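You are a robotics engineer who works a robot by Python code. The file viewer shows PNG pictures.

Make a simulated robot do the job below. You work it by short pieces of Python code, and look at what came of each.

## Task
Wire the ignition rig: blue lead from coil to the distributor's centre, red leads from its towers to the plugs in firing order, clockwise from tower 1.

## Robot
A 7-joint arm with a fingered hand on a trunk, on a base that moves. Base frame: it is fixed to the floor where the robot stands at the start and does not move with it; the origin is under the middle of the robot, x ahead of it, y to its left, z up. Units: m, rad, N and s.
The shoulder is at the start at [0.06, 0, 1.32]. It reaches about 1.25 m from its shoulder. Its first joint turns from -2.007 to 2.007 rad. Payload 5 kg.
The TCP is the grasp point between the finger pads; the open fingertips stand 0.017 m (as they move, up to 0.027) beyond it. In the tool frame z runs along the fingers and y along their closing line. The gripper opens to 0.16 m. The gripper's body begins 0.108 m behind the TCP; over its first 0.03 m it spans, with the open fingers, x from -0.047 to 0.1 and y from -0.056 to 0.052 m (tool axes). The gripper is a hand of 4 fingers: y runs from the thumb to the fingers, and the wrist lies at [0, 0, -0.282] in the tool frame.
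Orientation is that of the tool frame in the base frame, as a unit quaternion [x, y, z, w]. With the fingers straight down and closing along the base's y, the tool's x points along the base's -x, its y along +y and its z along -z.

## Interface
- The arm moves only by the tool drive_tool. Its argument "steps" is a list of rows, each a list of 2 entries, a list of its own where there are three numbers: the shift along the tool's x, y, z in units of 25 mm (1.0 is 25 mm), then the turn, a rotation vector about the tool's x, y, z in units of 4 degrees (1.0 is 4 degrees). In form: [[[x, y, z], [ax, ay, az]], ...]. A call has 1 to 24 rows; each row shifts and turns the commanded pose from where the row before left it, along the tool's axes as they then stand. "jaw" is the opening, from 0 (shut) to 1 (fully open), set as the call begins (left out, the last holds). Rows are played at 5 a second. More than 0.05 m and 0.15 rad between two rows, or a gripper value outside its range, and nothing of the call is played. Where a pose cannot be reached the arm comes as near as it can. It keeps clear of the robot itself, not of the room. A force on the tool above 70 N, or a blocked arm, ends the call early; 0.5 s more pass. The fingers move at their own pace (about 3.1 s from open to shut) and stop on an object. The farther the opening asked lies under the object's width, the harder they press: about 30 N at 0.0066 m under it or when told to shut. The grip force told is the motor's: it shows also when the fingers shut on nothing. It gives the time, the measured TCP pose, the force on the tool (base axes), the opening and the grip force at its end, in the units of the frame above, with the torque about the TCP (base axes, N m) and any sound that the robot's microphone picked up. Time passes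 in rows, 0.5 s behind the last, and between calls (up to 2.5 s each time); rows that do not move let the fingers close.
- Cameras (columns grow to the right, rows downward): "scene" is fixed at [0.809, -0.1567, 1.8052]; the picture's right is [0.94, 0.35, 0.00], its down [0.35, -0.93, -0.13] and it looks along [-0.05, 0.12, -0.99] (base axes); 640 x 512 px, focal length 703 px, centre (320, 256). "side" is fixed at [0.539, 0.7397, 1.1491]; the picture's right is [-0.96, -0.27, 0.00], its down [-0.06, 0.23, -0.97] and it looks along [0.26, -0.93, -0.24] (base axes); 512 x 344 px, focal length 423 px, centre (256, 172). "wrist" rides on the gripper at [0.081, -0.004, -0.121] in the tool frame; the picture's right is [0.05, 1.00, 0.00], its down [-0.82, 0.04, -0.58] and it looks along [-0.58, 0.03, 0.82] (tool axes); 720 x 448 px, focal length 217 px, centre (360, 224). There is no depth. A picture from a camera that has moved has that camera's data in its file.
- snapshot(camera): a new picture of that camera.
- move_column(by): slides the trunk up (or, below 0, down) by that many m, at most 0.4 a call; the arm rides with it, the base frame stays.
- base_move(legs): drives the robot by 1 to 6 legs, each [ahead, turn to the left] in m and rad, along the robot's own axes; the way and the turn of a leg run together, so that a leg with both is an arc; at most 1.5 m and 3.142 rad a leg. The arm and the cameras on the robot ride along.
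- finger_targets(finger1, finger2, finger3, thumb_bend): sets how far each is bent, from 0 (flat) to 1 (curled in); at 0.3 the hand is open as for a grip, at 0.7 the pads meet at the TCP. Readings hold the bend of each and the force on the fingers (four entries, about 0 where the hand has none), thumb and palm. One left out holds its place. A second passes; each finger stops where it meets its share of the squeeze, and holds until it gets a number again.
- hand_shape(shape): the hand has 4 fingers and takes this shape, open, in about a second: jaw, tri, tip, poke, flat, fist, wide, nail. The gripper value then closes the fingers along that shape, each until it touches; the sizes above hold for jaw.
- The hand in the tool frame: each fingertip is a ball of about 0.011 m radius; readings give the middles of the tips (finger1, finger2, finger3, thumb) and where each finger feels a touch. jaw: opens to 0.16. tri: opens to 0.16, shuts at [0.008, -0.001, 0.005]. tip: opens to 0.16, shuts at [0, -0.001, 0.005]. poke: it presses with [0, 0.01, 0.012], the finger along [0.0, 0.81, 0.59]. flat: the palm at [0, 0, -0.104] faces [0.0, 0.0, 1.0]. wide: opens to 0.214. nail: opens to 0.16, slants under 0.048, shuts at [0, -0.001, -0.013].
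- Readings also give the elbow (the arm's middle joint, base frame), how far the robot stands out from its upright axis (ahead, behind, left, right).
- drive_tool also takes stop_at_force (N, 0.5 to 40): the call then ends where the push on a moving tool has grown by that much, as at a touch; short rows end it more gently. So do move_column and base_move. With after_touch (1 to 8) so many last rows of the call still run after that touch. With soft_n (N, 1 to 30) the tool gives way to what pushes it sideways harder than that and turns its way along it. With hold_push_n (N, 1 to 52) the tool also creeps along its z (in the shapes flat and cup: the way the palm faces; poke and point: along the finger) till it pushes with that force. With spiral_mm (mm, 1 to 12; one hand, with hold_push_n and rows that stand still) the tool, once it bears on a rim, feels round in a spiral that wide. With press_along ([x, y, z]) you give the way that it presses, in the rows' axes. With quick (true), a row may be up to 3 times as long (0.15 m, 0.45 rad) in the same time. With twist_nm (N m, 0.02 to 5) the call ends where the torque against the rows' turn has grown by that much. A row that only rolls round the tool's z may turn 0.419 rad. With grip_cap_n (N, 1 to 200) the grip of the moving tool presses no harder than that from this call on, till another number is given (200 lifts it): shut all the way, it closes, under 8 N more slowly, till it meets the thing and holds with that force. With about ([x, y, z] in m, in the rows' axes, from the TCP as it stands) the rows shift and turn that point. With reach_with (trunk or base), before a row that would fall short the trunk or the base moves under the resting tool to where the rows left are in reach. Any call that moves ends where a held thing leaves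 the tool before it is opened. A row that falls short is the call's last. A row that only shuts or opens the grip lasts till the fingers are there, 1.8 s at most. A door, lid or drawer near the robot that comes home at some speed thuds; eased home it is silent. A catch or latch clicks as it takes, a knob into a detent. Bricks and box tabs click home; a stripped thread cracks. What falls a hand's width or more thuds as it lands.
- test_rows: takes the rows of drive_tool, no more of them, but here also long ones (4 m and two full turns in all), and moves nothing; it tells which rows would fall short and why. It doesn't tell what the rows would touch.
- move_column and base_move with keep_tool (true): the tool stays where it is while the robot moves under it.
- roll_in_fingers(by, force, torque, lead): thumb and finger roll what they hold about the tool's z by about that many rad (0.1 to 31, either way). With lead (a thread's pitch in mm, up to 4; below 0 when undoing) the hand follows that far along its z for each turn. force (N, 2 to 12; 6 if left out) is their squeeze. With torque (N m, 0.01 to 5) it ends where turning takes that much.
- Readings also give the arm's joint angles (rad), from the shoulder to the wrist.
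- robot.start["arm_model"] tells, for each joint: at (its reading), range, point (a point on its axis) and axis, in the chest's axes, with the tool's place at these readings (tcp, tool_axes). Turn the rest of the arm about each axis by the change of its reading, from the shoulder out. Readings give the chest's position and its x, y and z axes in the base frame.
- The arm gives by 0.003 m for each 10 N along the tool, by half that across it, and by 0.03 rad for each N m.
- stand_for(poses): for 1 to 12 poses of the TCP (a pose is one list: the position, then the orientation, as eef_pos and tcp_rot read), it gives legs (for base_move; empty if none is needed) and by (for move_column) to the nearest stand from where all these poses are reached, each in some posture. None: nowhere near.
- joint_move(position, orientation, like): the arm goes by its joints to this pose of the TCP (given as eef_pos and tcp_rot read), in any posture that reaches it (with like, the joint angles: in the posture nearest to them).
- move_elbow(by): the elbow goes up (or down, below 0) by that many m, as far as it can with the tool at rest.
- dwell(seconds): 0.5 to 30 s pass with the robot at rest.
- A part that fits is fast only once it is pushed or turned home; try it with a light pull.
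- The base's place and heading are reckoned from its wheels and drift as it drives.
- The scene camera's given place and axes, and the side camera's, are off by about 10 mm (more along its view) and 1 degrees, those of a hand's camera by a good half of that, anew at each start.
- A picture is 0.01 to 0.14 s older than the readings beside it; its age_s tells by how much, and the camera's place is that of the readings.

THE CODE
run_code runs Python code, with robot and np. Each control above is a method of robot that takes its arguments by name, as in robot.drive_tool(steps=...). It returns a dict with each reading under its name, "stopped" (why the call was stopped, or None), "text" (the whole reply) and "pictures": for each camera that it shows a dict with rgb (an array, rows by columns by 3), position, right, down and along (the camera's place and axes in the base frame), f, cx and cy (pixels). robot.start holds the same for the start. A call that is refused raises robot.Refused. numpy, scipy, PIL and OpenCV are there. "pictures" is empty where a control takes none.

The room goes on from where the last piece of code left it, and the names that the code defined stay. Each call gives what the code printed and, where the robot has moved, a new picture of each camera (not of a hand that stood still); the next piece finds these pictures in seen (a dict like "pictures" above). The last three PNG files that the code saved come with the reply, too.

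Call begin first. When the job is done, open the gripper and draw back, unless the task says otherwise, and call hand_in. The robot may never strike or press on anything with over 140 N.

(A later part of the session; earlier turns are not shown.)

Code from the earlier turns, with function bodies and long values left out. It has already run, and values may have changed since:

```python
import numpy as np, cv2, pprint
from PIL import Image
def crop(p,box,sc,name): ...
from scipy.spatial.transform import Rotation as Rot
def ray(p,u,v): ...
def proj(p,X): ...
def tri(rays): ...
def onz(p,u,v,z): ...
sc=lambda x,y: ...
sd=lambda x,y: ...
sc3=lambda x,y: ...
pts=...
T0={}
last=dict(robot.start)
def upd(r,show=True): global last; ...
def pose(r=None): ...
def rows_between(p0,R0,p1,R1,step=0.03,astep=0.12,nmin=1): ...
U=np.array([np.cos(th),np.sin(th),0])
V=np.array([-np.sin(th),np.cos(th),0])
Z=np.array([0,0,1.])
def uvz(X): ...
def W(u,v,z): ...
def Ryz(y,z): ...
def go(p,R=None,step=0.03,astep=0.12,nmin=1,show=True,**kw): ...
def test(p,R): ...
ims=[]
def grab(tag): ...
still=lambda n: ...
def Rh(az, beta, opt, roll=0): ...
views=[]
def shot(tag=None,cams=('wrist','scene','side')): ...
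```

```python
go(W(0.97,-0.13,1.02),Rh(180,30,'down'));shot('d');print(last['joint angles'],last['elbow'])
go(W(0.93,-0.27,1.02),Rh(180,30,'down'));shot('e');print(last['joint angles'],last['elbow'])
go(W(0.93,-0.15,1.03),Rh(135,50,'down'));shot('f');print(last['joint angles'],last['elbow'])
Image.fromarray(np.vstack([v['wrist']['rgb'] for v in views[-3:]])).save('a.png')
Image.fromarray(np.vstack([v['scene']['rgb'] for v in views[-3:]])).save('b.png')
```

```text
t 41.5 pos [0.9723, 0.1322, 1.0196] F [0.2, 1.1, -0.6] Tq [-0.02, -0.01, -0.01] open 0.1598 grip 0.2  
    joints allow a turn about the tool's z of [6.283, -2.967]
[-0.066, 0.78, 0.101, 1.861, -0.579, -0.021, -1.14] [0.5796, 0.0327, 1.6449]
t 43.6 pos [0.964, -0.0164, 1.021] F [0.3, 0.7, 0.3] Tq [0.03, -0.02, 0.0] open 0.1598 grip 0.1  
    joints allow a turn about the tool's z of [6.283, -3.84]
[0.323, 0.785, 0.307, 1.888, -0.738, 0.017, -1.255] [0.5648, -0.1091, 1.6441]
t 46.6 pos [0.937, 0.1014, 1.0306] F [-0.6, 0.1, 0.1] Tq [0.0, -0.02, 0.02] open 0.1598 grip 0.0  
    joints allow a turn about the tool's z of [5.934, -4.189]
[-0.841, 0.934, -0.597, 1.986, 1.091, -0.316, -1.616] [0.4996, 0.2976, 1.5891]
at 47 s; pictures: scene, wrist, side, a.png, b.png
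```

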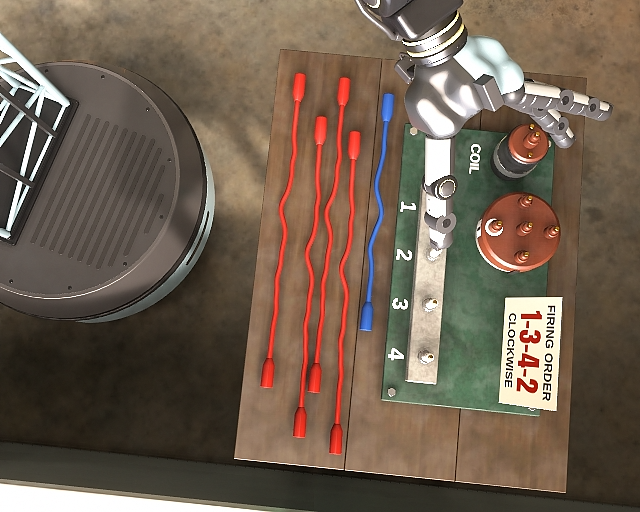

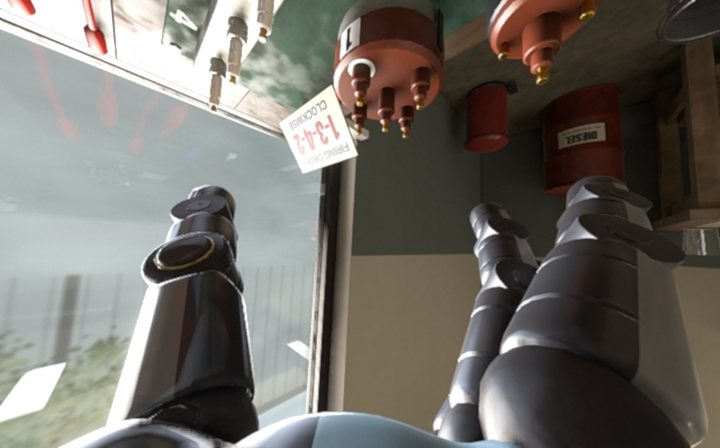

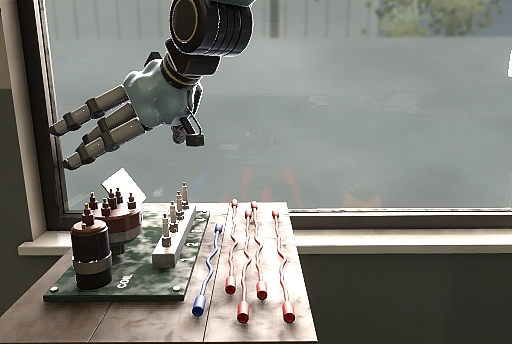

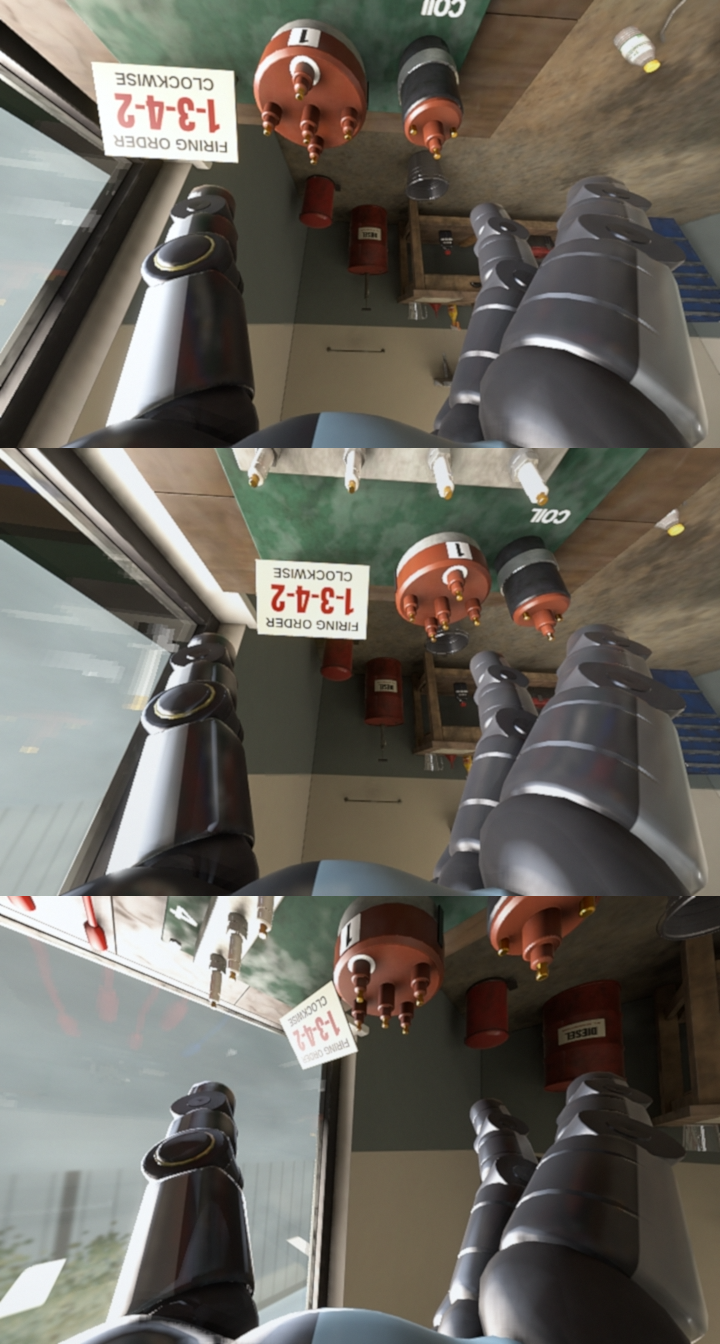

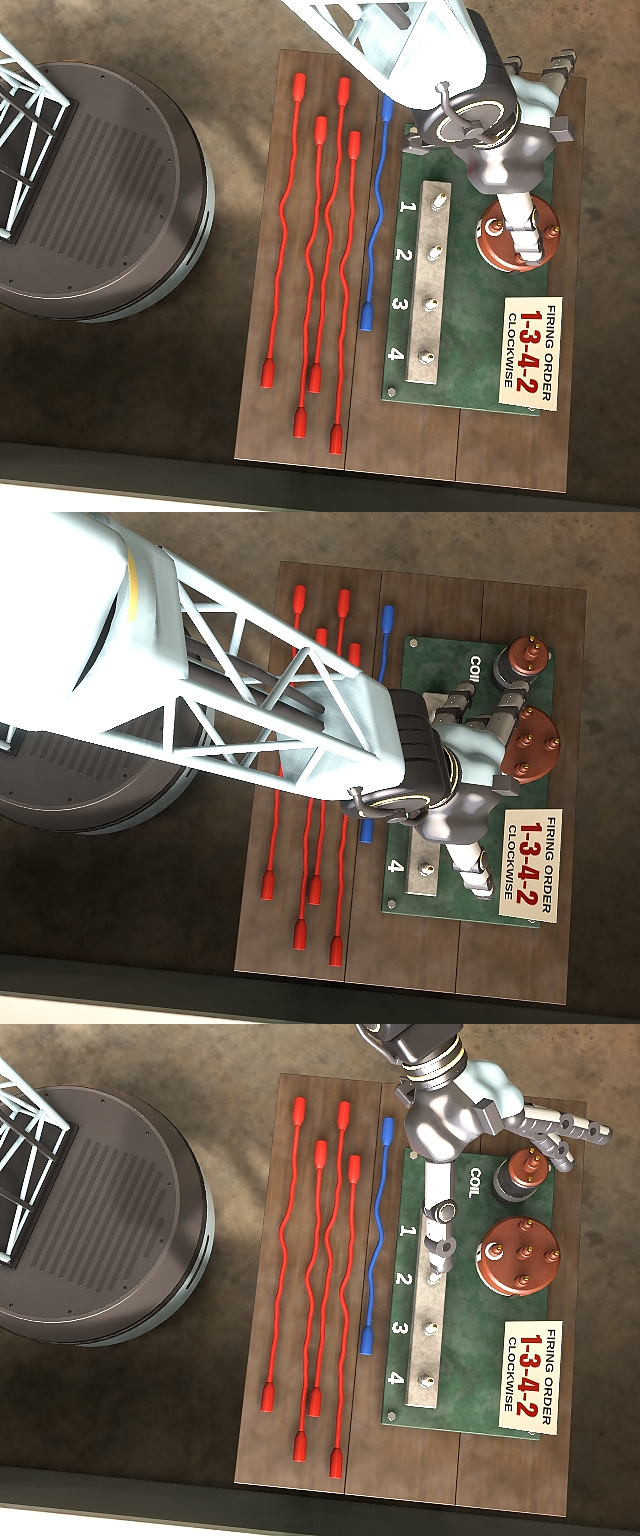

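```python
go(W(0.93,-0.15,1.05),Ryz(U,-Z),show=False);print(last['joint angles'],last['elbow'])
go(W(0.93,-0.2,1.02),Rh(180,10,'up'));shot('g');print(last['joint angles'],last['elbow'])
go(W(0.97,-0.15,1.00),Rh(180,55,'up'));shot('h');print(last['joint angles'],last['elbow'])
go(W(0.87,-0.26,0.96),Rh(180,55,'up'));shot('i');print(last['joint angles'],last['elbow'])
Image.fromarray(np.vstack([v['wrist']['rgb'] for v in views[-3:]])).save('a.png')
Image.fromarray(np.vstack([v['scene']['rgb'] for v in views[-3:]])).save('b.png')
```

```text
[-0.763, 1.122, -1.051, 1.559, 1.059, 1.108, -0.819] [0.5552, 0.291, 1.5161]
t 53.2 pos [0.95, 0.0511, 1.0189] F [-0.2, -0.4, -0.6] Tq [-0.03, 0.0, 0.04] open 0.1598 grip 0.1  
    joints allow a turn about the tool's z of [2.443, -5.236]
[-0.768, 1.216, -1.148, 1.681, 1.398, 1.056, 0.463] [0.5682, 0.3019, 1.4802]
t 55.6 pos [0.9751, 0.1111, 1.0018] F [0.6, 0.8, 0.4] Tq [-0.03, 0.02, -0.01] open 0.1598 grip 0.1  
    joints allow a turn about the tool's z of [4.363, -1.222]
[-0.892, 1.3, -1.002, 2.04, 2.723, 1.059, -0.44] [0.5372, 0.3556, 1.4291]
t 57.8 pos [0.9053, -0.0216, 0.9609] F [-0.1, 0.4, 0.2] Tq [0.03, 0.0, 0.0] open 0.1598 grip 0.0  
    joints allow a turn about the tool's z of [5.061, -2.793]
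[-0.71, 1.417, -0.993, 2.161, 2.742, 1.372, -0.553] [0.6015, 0.2965, 1.3781]
at 58 s; pictures: scene, wrist, side, a.png, b.png
```

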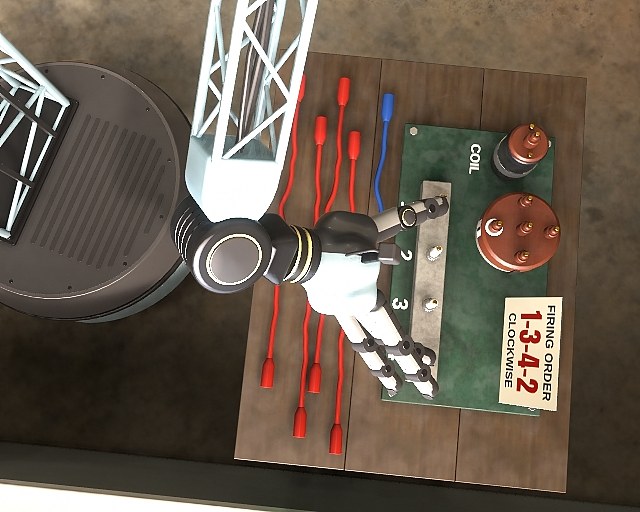

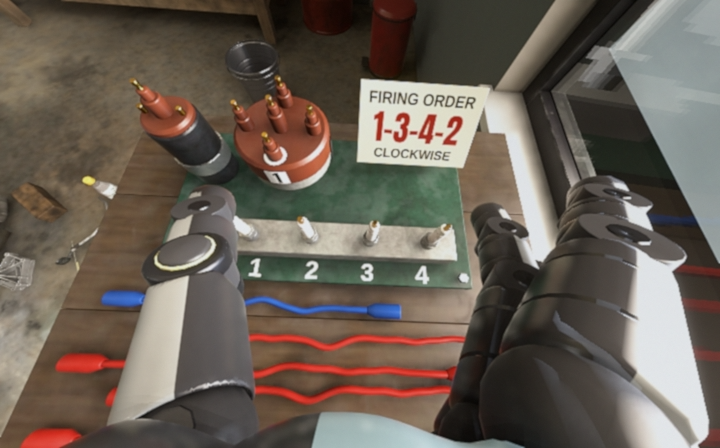

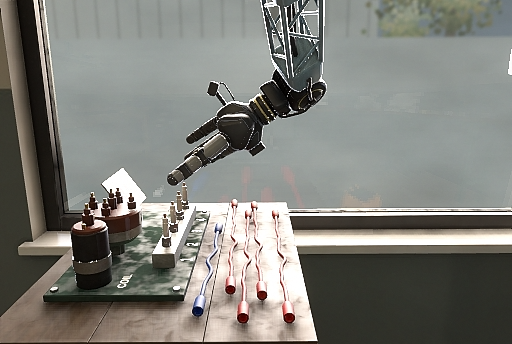

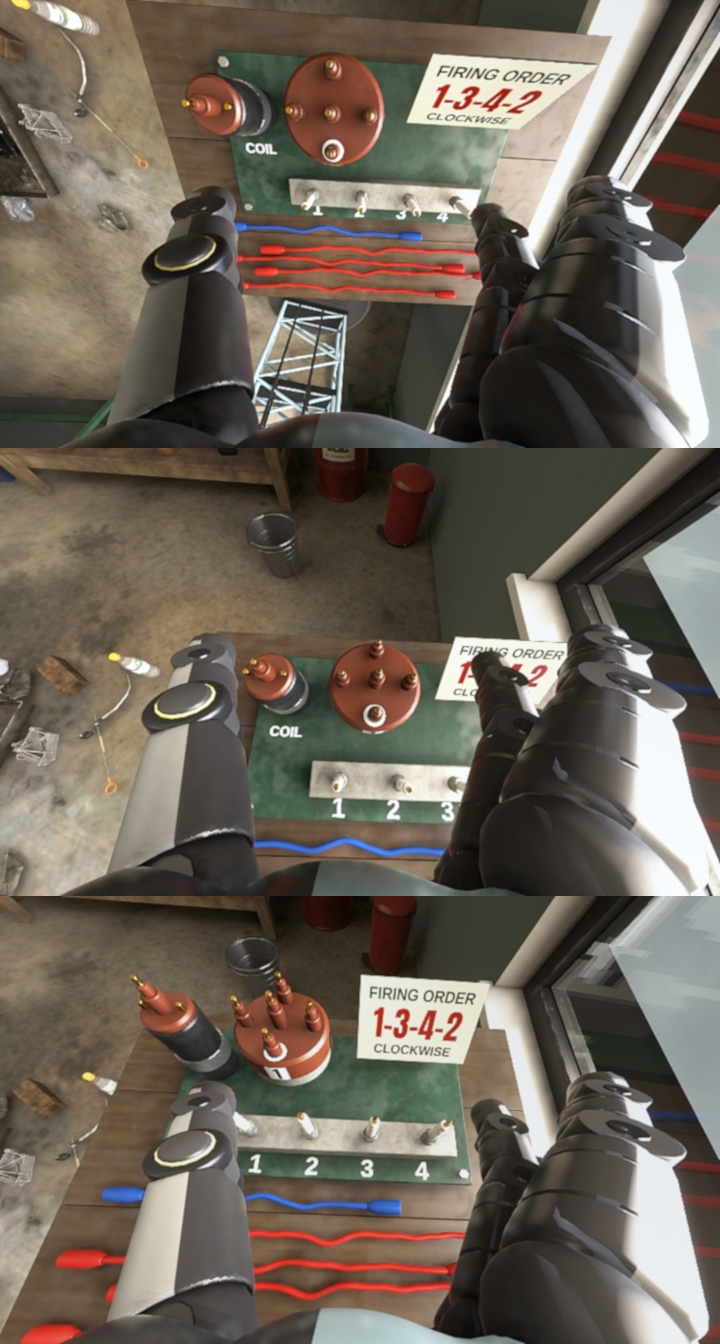

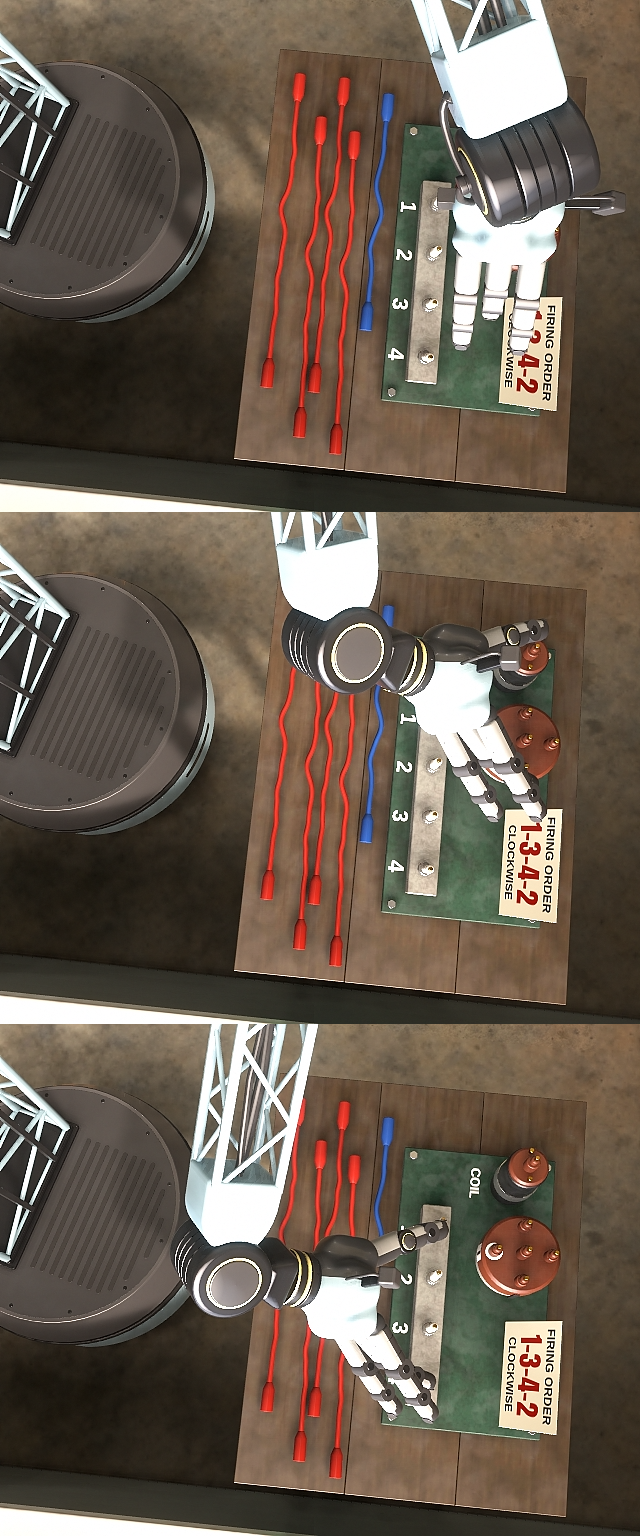

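```python
from PIL import ImageDraw
names=['coil','tN','tC','tE','tS','t1','p1','p2','p3','p4']
def patch(p,c,h=14,sc=5,marks=(),label=''):
    M=np.array([[1/sc,0,c[0]-h-0.5+0.5/sc],[0,1/sc,c[1]-h-0.5+0.5/sc]])
    a=cv2.warpAffine(p['rgb'],M,(2*h*sc,2*h*sc),flags=cv2.INTER_CUBIC|cv2.WARP_INVERSE_MAP)
    im=Image.fromarray(a);d=ImageDraw.Draw(im)
    for m,col in marks:
        x,y=(np.array(m)-c+h)*sc
        d.line([x-4,y,x+4,y],fill=col);d.line([x,y-4,x,y+4],fill=col)
    d.text((2,2),label,fill=(0,255,255))
    return np.array(im)
rows=[]
for v in views:
    row=[]
    for n in names:
        c=proj(v['wrist'],T0[n]-[0,0,0.003]);row.append(patch(v['wrist'],c,marks=[(c,(0,255,0))],label=v['tag']+' '+n))
    rows.append(np.hstack(row))
Image.fromarray(np.vstack(rows)).save('a.png')
crop(views[5]['wrist'],(320,0,620,160),4.5,'b.png')
crop(views[8]['wrist'],(110,60,470,290),4,'c.png')
```

```text
at 58 s; pictures: a.png, b.png, c.png
```

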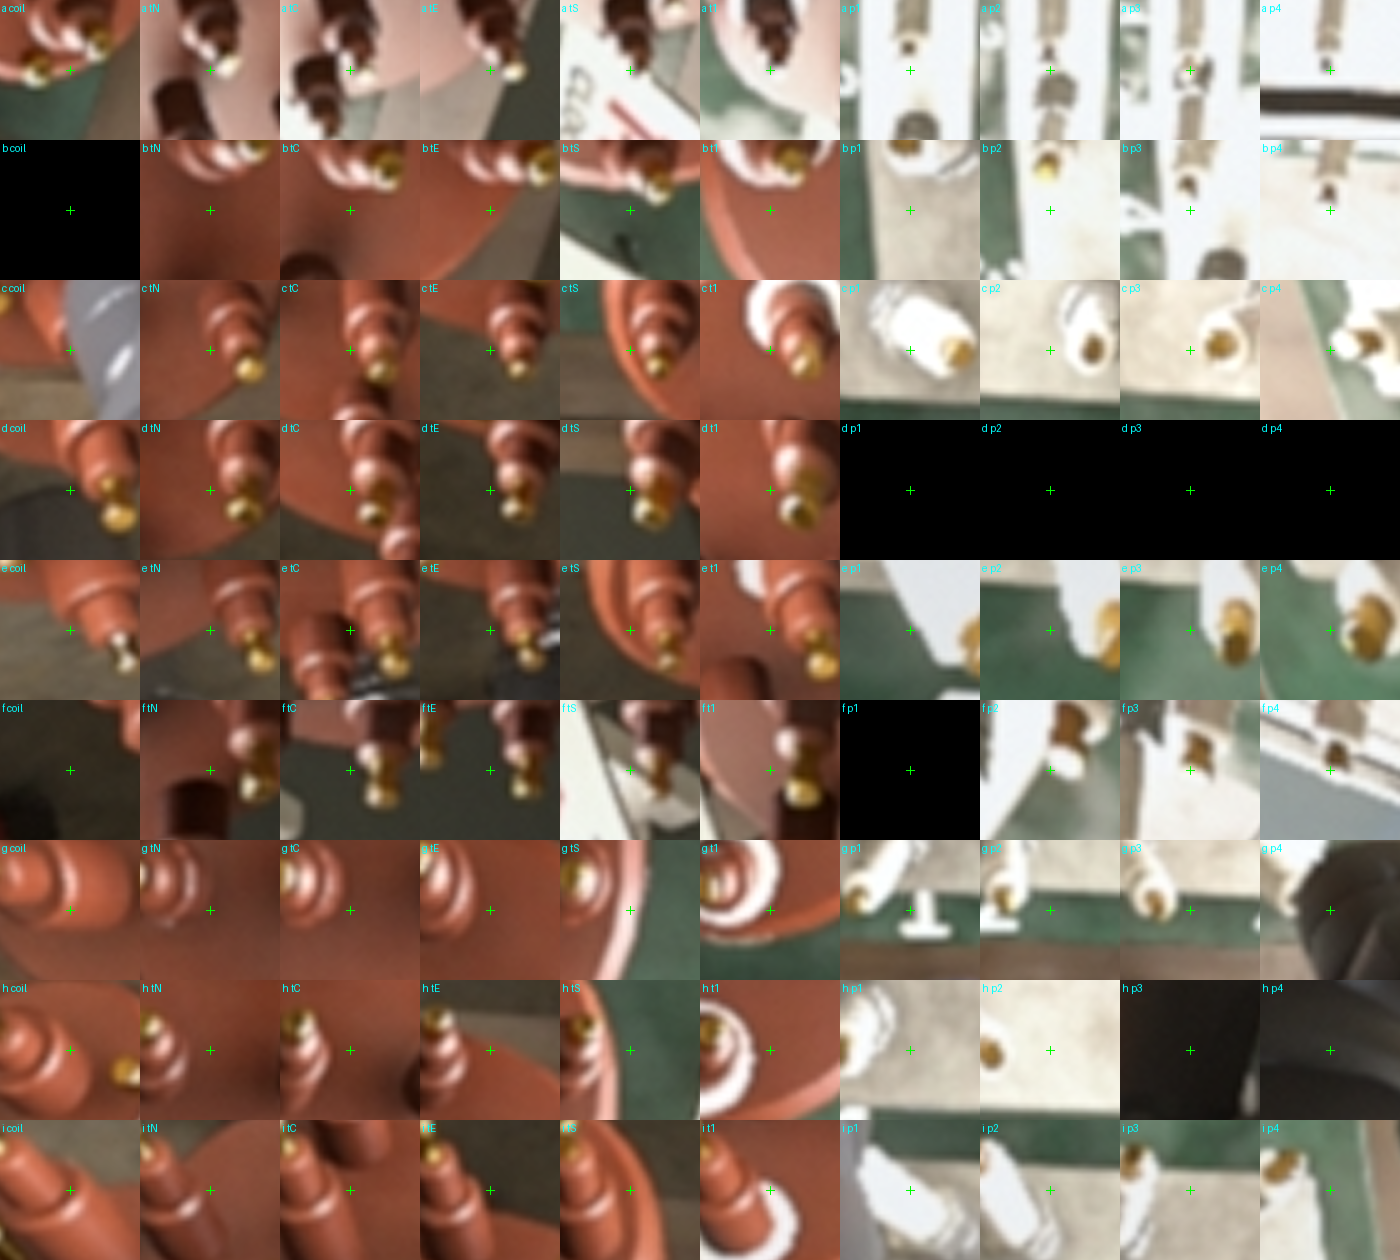

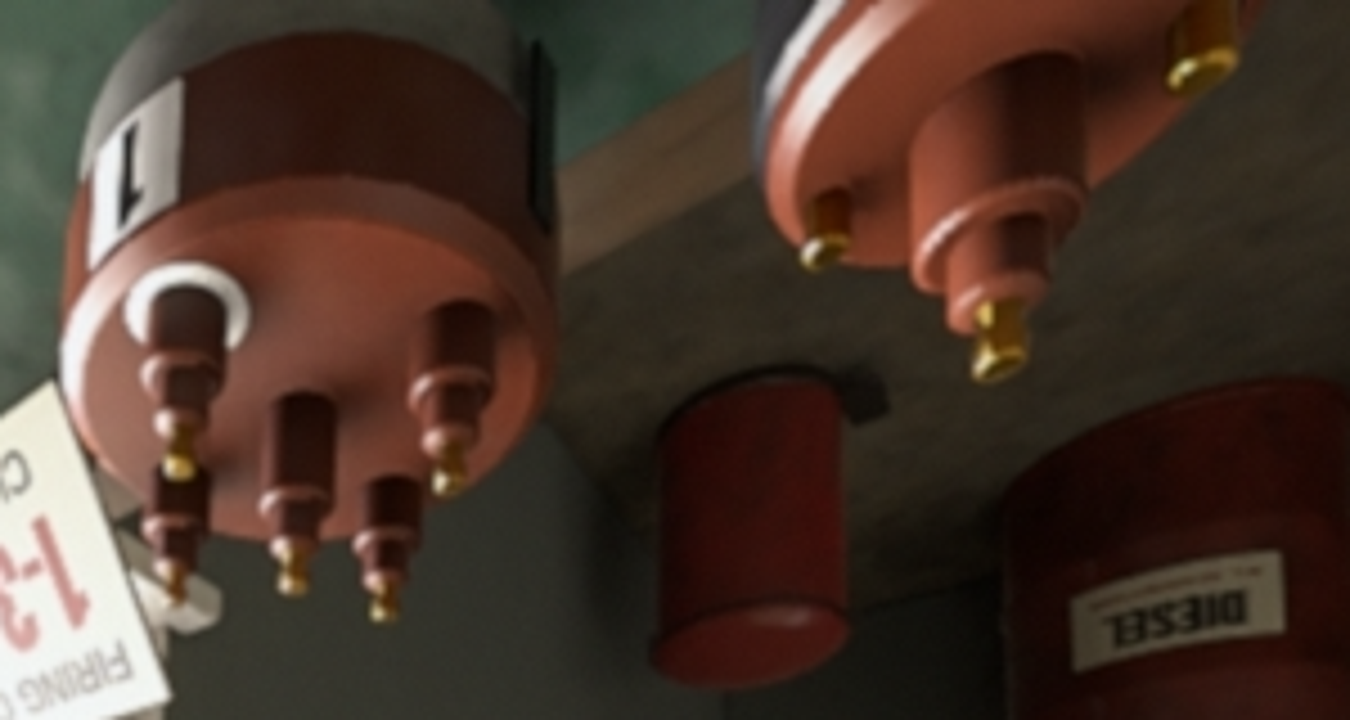

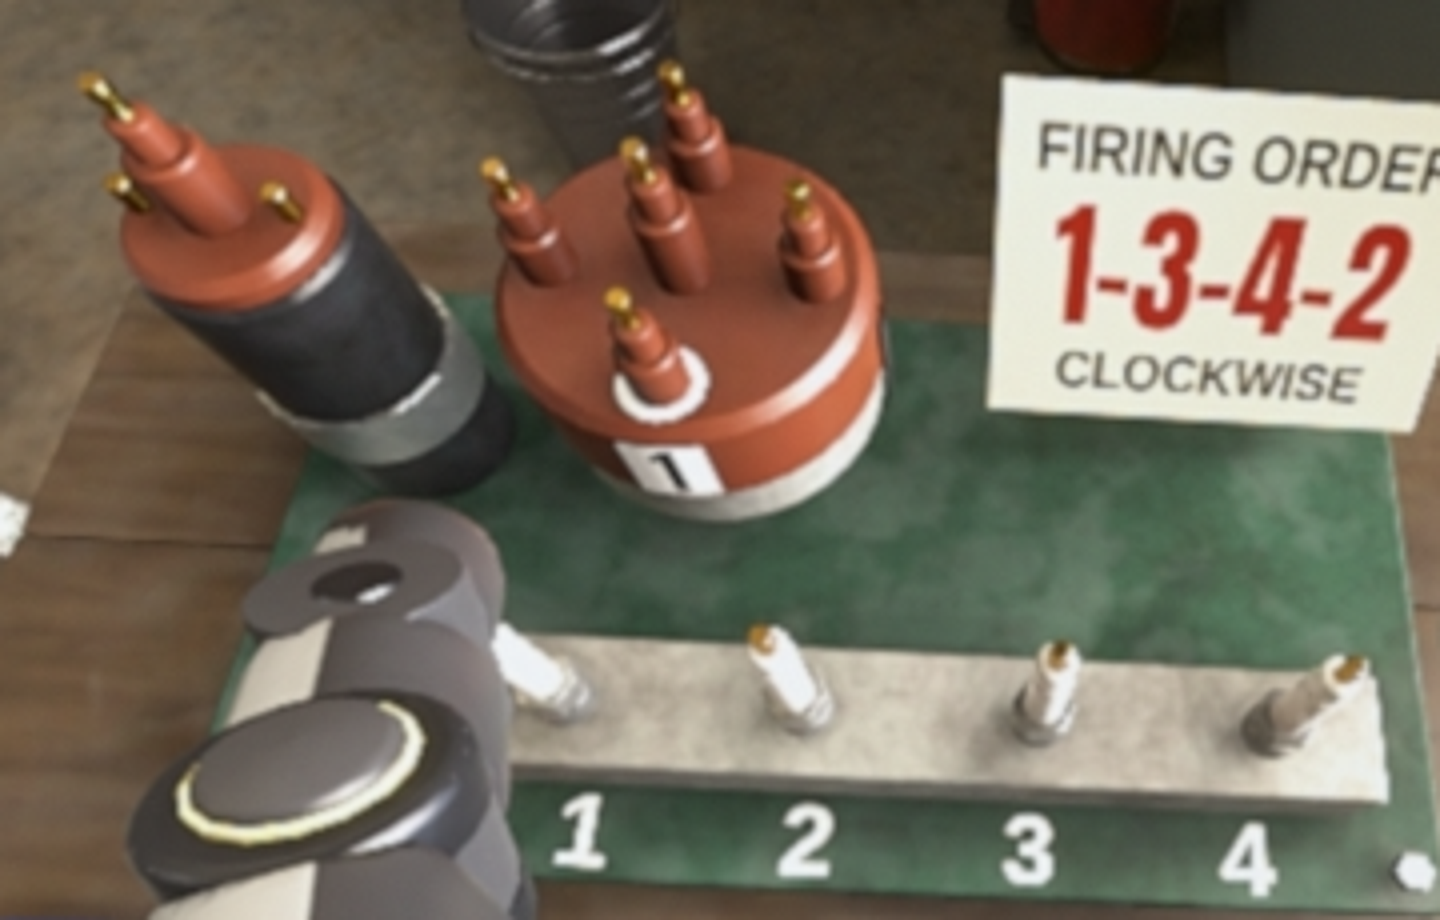

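```python
from scipy.optimize import least_squares
picks={'a':dict(coil=(99,45),tN=(228,65),tC=(364,76),tE=(512,70),tS=(641,64)),
'b':dict(tC=(388,174),tE=(541,169),tS=(658,189),t1=(791,163),p2=(1046,168)),
'c':dict(tN=(250,369),tC=(381,369),tE=(518,368),tS=(656,366),t1=(806,362),p1=(957,353),p2=(1093,350),p3=(1219,346)),
'd':dict(coil=(118,516),tN=(244,509),tC=(374,513),tE=(516,508),tS=(651,511),t1=(798,511)),
'e':dict(coil=(125,660),tN=(261,660),tC=(396,665),tE=(531,657),tS=(671,659),t1=(823,665),p3=(1236,648),p4=(1366,643)),
'f':dict(tN=(256,787),tC=(382,794),tE=(524,786),t1=(803,792),p2=(1067,766)),
'g':dict(tS=(577,881),t1=(710,885),p1=(856,899),p2=(1003,899),p3=(1155,906)),
'h':dict(tN=(151,1026),tC=(296,1024),tE=(436,1021),tS=(583,1026),t1=(708,1030),p2=(990,1055))}
obs={}
for i,v in enumerate(views[:8]):
    for n,(x,y) in picks[v['tag']].items():
        j=names.index(n);c=proj(v['wrist'],T0[n]-[0,0,0.003])
        obs[(i,'wrist',n)]=c+np.array([x-70-140*j,y-70-140*i])/5
for n,(x,y) in dict(coil=(94,87),tN=(493,171),tC=(633,152),tE=(671,73),tS=(798,193),t1=(617,300),p2=(761,638),p3=(1058,654),p4=(1352,667)).items():
    obs[(8,'wrist',n)]=np.array([110+x/4,60+y/4])
for n in names:
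    obs[(0,'scene',n)]=np.array(pts[n][0]);obs[(0,'side',n)]=np.array(pts[n][1])+[0,1.0]
CAL={c:np.zeros(8) for c in('wrist','scene','side')}
def cam(p,c,cal=None):
    q=(cal or CAL)[c]
    R=np.column_stack([p['right'],p['down'],p['along']]);u_,_,vt=np.linalg.svd(R);R=u_@vt
    R2=R@Rot.from_rotvec(q[3:6]).as_matrix()
    return dict(rgb=p['rgb'],position=np.array(p['position'])+R@q[:3],R=R2,right=R2[:,0],down=R2[:,1],along=R2[:,2],f=p['f']*(1+q[6]),k=q[7],cx=p['cx'],cy=p['cy'])
def proj(p,X):
    d=np.array(X)-p['position']; z=d@p['along']
    x=d@p['right']/z;y=d@p['down']/z;s_=1+p.get('k',0)*(x*x+y*y)
    return np.stack([p['cx']+p['f']*x*s_,p['cy']+p['f']*y*s_],-1)
def ray(p,u,v):
    xd=(u-p['cx'])/p['f'];yd=(v-p['cy'])/p['f'];x,y=xd,yd
    for _ in range(20):
        s_=1+p.get('k',0)*(x*x+y*y);x,y=xd/s_,yd/s_
    d=p['along']+p['right']*x+p['down']*y
    return np.array(p['position']),d/np.linalg.norm(d)
PT={n:T0[n].copy() for n in names}
def BA(verbose=True):
    global CAL
    ns=sorted({k[2] for k in obs});cs=['wrist','scene','side'];keys=list(obs)
    sig={'wrist':[.006]*3+[.012]*3+[.01,.05],'scene':[.012,.012,.02]+[.02]*3+[.003,.05],'side':[.012,.012,.02]+[.02]*3+[.003,.05]}
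    def un(x): return {c:x[8*i:8*i+8] for i,c in enumerate(cs)},{n:x[24+3*i:27+3*i] for i,n in enumerate(ns)}
    def f(x):
        cal,P=un(x);cc={};r=[]
        for k in keys:
            if k[:2] not in cc: cc[k[:2]]=cam(views[k[0]][k[1]],k[1],cal)
            r.append((proj(cc[k[:2]],P[k[2]])-obs[k])/0.5)
        return np.concatenate(r+[cal[c]/sig[c] for c in cs])
    x0=np.concatenate([CAL[c] for c in cs]+[PT[n] for n in ns])
    o=least_squares(f,x0,loss='soft_l1',x_scale=0.01);CAL,P=un(o.x);PT.update(P)
    e=o.fun[:2*len(keys)].reshape(-1,2)*0.5
    sd_=np.sqrt(np.diag(np.linalg.inv(o.jac.T@o.jac)))
    if verbose:
        for i,c in enumerate(cs):print(c,CAL[c],'\n   sd',sd_[8*i:8*i+8])
        for i,n in enumerate(ns):print(n,uvz(PT[n]),sd_[24+3*i:27+3*i])
        for kk in sorted({k[:2] for k in keys}):
            m=[i for i,k in enumerate(keys) if k[:2]==kk];print(kk,len(m),'mean',e[m].mean(0).round(2),'rms',np.sqrt((e[m]**2).mean()).round(2))
        print([(k,x.round(1)) for k,x in zip(keys,e) if np.linalg.norm(x)>1.3])
BA()
def mosaic(ns,vs,fn,h=10,sc=7,c='wrist'):
    rows=[]
    for i in vs:
        row=[];p=cam(views[i][c],c)
        for n in ns:
            x=proj(p,PT[n]);row.append(patch(p,x,h,sc,marks=[(x,(0,255,0))],label=str(i)+' '+n))
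        rows.append(np.hstack(row))
    Image.fromarray(np.vstack(rows)).save(fn)
mosaic(names,range(9),'a.png')
```

```text
wrist [ 0.0044 -0.002   0.004  -0.0136 -0.0068 -0.0137  0.0049 -0.0035] 
   sd [0.0007 0.0009 0.0016 0.004  0.0027 0.0017 0.0072 0.0043]
scene [ 0.0066 -0.0045  0.0059  0.0043  0.0006 -0.0092  0.0002  0.015 ] 
   sd [0.0104 0.0097 0.0059 0.0104 0.0116 0.0038 0.003  0.0358]
side [-0.0047  0.     -0.0054  0.0031  0.0039  0.0081 -0.      0.0051] 
   sd [0.0057 0.0065 0.0088 0.0069 0.0059 0.0084 0.003  0.0436]
coil [ 0.9902 -0.0601  0.9447] [0.0004 0.0004 0.0008]
p1 [ 0.8858 -0.1402  0.8985] [0.0004 0.0005 0.0011]
p2 [ 0.8863 -0.2099  0.9015] [0.0004 0.0003 0.0008]
p3 [ 0.8865 -0.2793  0.9   ] [0.0004 0.0004 0.0008]
p4 [ 0.8865 -0.3495  0.9014] [0.0008 0.0006 0.0015]
t1 [ 0.9551 -0.1751  0.9289] [0.0003 0.0002 0.0005]
tC [ 0.9906 -0.175   0.9374] [0.0004 0.0002 0.0006]
tE [ 1.0261 -0.1754  0.9298] [0.0005 0.0003 0.0006]
tN [ 0.99   -0.1393  0.9296] [0.0004 0.0003 0.0005]
tS [ 0.991  -0.2111  0.9281] [0.0004 0.0002 0.0005]
(0, 'scene') 10 mean [-0.   -0.02] rms 0.22
(0, 'side') 10 mean [-0.   -0.01] rms 0.28
(0, 'wrist') 5 mean [-0.54 -0.08] rms 0.62
(1, 'wrist') 5 mean [-1.45 -0.74] rms 1.26
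(2, 'wrist') 8 mean [-0.3   0.78] rms 0.74
(3, 'wrist') 6 mean [0.08 0.83] rms 0.71
(4, 'wrist') 8 mean [0.3  0.05] rms 0.5
(5, 'wrist') 5 mean [ 0.04 -1.5 ] rms 1.13
(6, 'wrist') 5 mean [-0.02  0.24] rms 0.43
(7, 'wrist') 6 mean [ 0.84 -0.1 ] rms 0.82
(8, 'wrist') 9 mean [ 0.23 -0.23] rms 0.44
[((1, 'wrist', 'tC'), array([-1.9, -1.2])), ((1, 'wrist', 'tE'), array([-1.7, -0.5])), ((1, 'wrist', 'tS'), array([-1.3, -1.8])), ((2, 'wrist', 't1'), array([-0.2,  1.9])), ((3, 'wrist', 't1'), array([0.5, 1.6])), ((4, 'wrist', 'p3'), array([ 1.5, -0.2])), ((5, 'wrist', 't1'), array([ 0. , -2.2])), ((5, 'wrist', 'p2'), array([-0.3, -2. ])), ((7, 'wrist', 'tE'), array([ 1.5, -0.2])), ((7, 'wrist', 't1'), array([1.3, 0.3])), ((7, 'wrist', 'p2'), array([ 0.5, -1.2]))]
at 58 s; pictures: a.png
```

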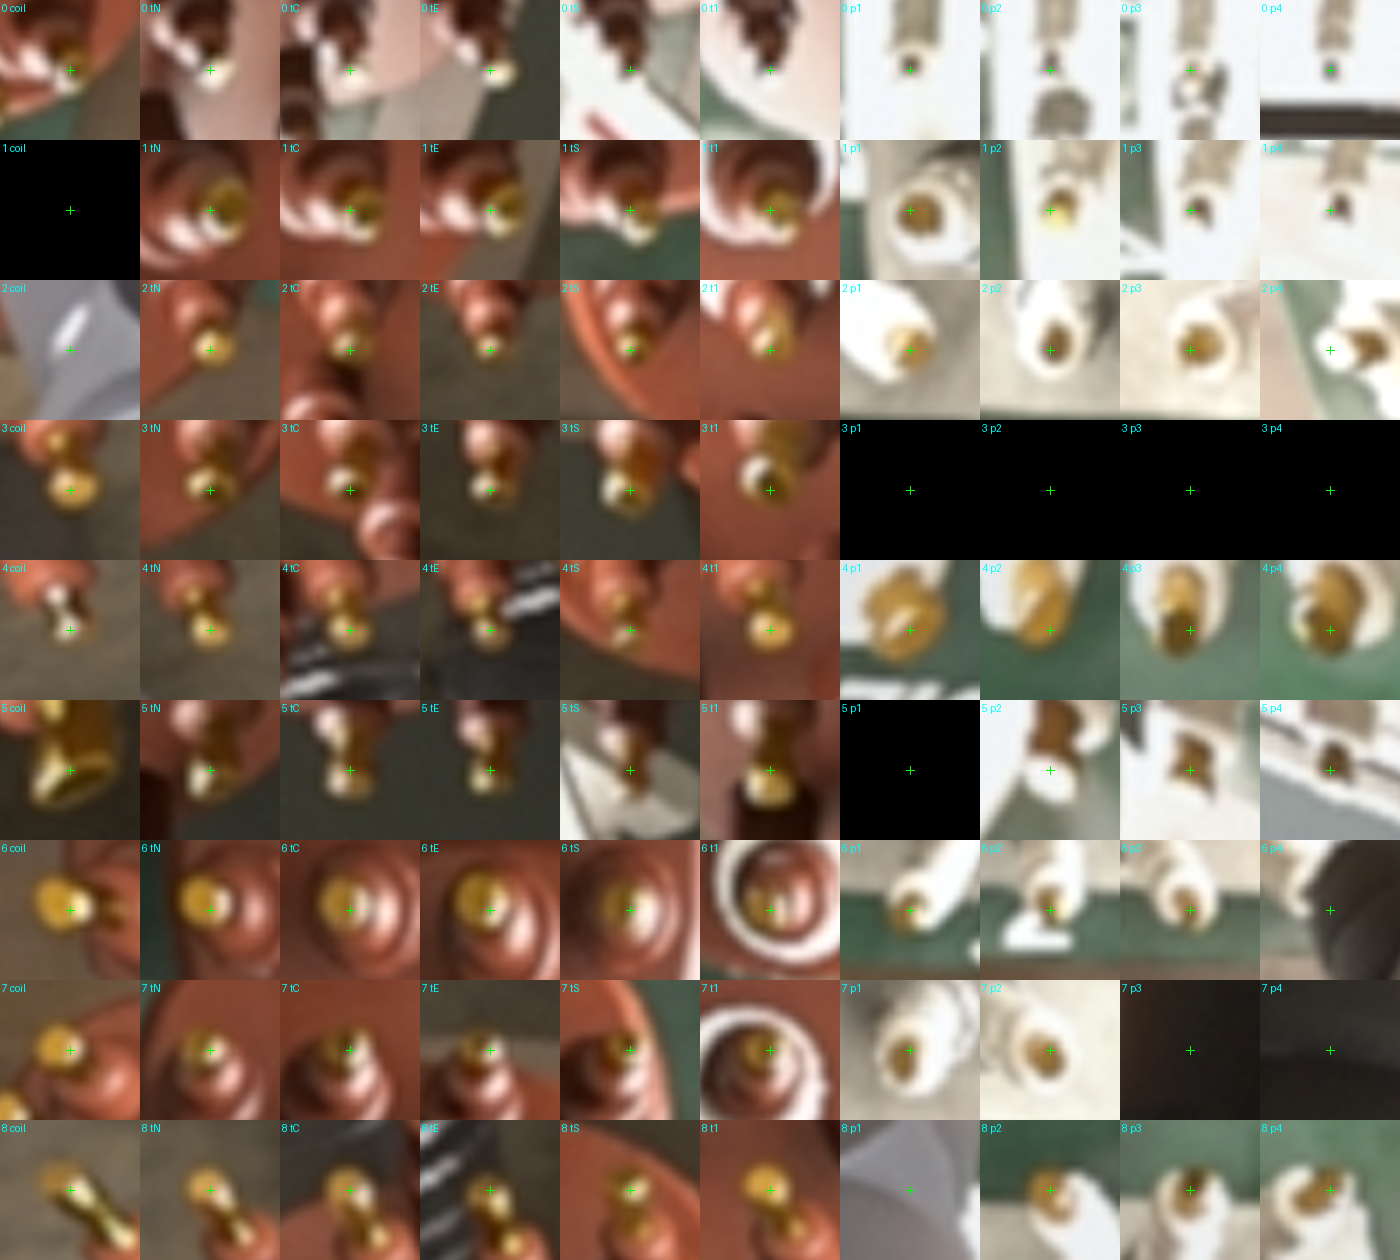

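```python
def addpicks(pk,ns,vs,sc=7,size=140,c='wrist'):
    for i,d in pk.items():
        p=cam(views[i][c],c)
        for n,(x,y) in d.items():
            obs[(i,c,n)]=proj(p,PT[n])+np.array([x-size/2-size*ns.index(n),y-size/2-size*list(vs).index(i)])/sc
addpicks({1:dict(tN=(222,208),p1=(919,216)),4:dict(p1=(904,632),p2=(1046,622)),5:dict(coil=(72,772)),6:dict(coil=(62,904),tN=(205,902),tC=(346,902),tE=(483,898)),7:dict(coil=(60,1047),p1=(905,1061)),2:dict(p4=(1333,349))},names,range(9))
SC=cam(views[0]['scene'],'scene');SD=cam(views[0]['side'],'side');w8=cam(views[8]['wrist'],'wrist');w6=cam(views[6]['wrist'],'wrist');w0=cam(views[0]['wrist'],'wrist')
ex={'cNW':[(SC,505.3,297.5),(w8,357,162),(w6,407,123)],'cNE':[(SC,563,297),(w8,360.8,78.8),(w6,434,54)],'cSE':[(SC,557,411),(w8,490,86),(w6,600,64)],'cSW':[(SC,498.7,402.7),(w8,463,168),(w6,522,131)],
'bNW':[(SC,413.5,131),(w0,326,115),(SD,176.5,287.7)],'bSW':[(SC,391.7,392),(w8,463.5,278)],'bNE':[(w0,460,124),(w6,222,62),(SD,54,289)],
'kNE':[(SC,587,77),(w0,535,20)],'kSE':[(SC,566,492),(w6,611,36)],'kSW':[(SC,235,459),(SD,286.5,202.5)]}
for n,l in ex.items():
    X,e=tri([ray(*a) for a in l]);PT[n]=X;print(n,uvz(X),np.round(e,4))
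n2=list(ex)
mosaic(n2,range(9),'a.png')
mosaic(n2,[0,8],'b.png',c='scene');mosaic(n2,[0,8],'c.png',c='side')
```

```text
cNW [ 0.9871 -0.2597  0.8506] [0.001  0.0006 0.0006]
cNE [ 1.0404 -0.2593  0.9234] [0.0004 0.0006 0.0005]
cSE [ 1.0419 -0.3989  0.9244] [0.001  0.0006 0.0008]
cSW [ 0.987  -0.3999  0.8537] [0.0008 0.0023 0.0023]
bNW [ 0.8501 -0.0296  0.8165] [0.0013 0.0023 0.0012]
bSW [ 0.8497 -0.4022  0.8157] [0.0007 0.0007]
bNE [ 1.04   -0.028   0.8175] [0.0014 0.0006 0.0014]
kNE [1.099  0.085  0.7975] [0.0012 0.0012]
kSE [ 1.1026 -0.5127  0.7947] [0.0003 0.0003]
kSW [ 0.6439 -0.515   0.8017] [0.0016 0.0016]
at 58 s; pictures: a.png, b.png, c.png
```

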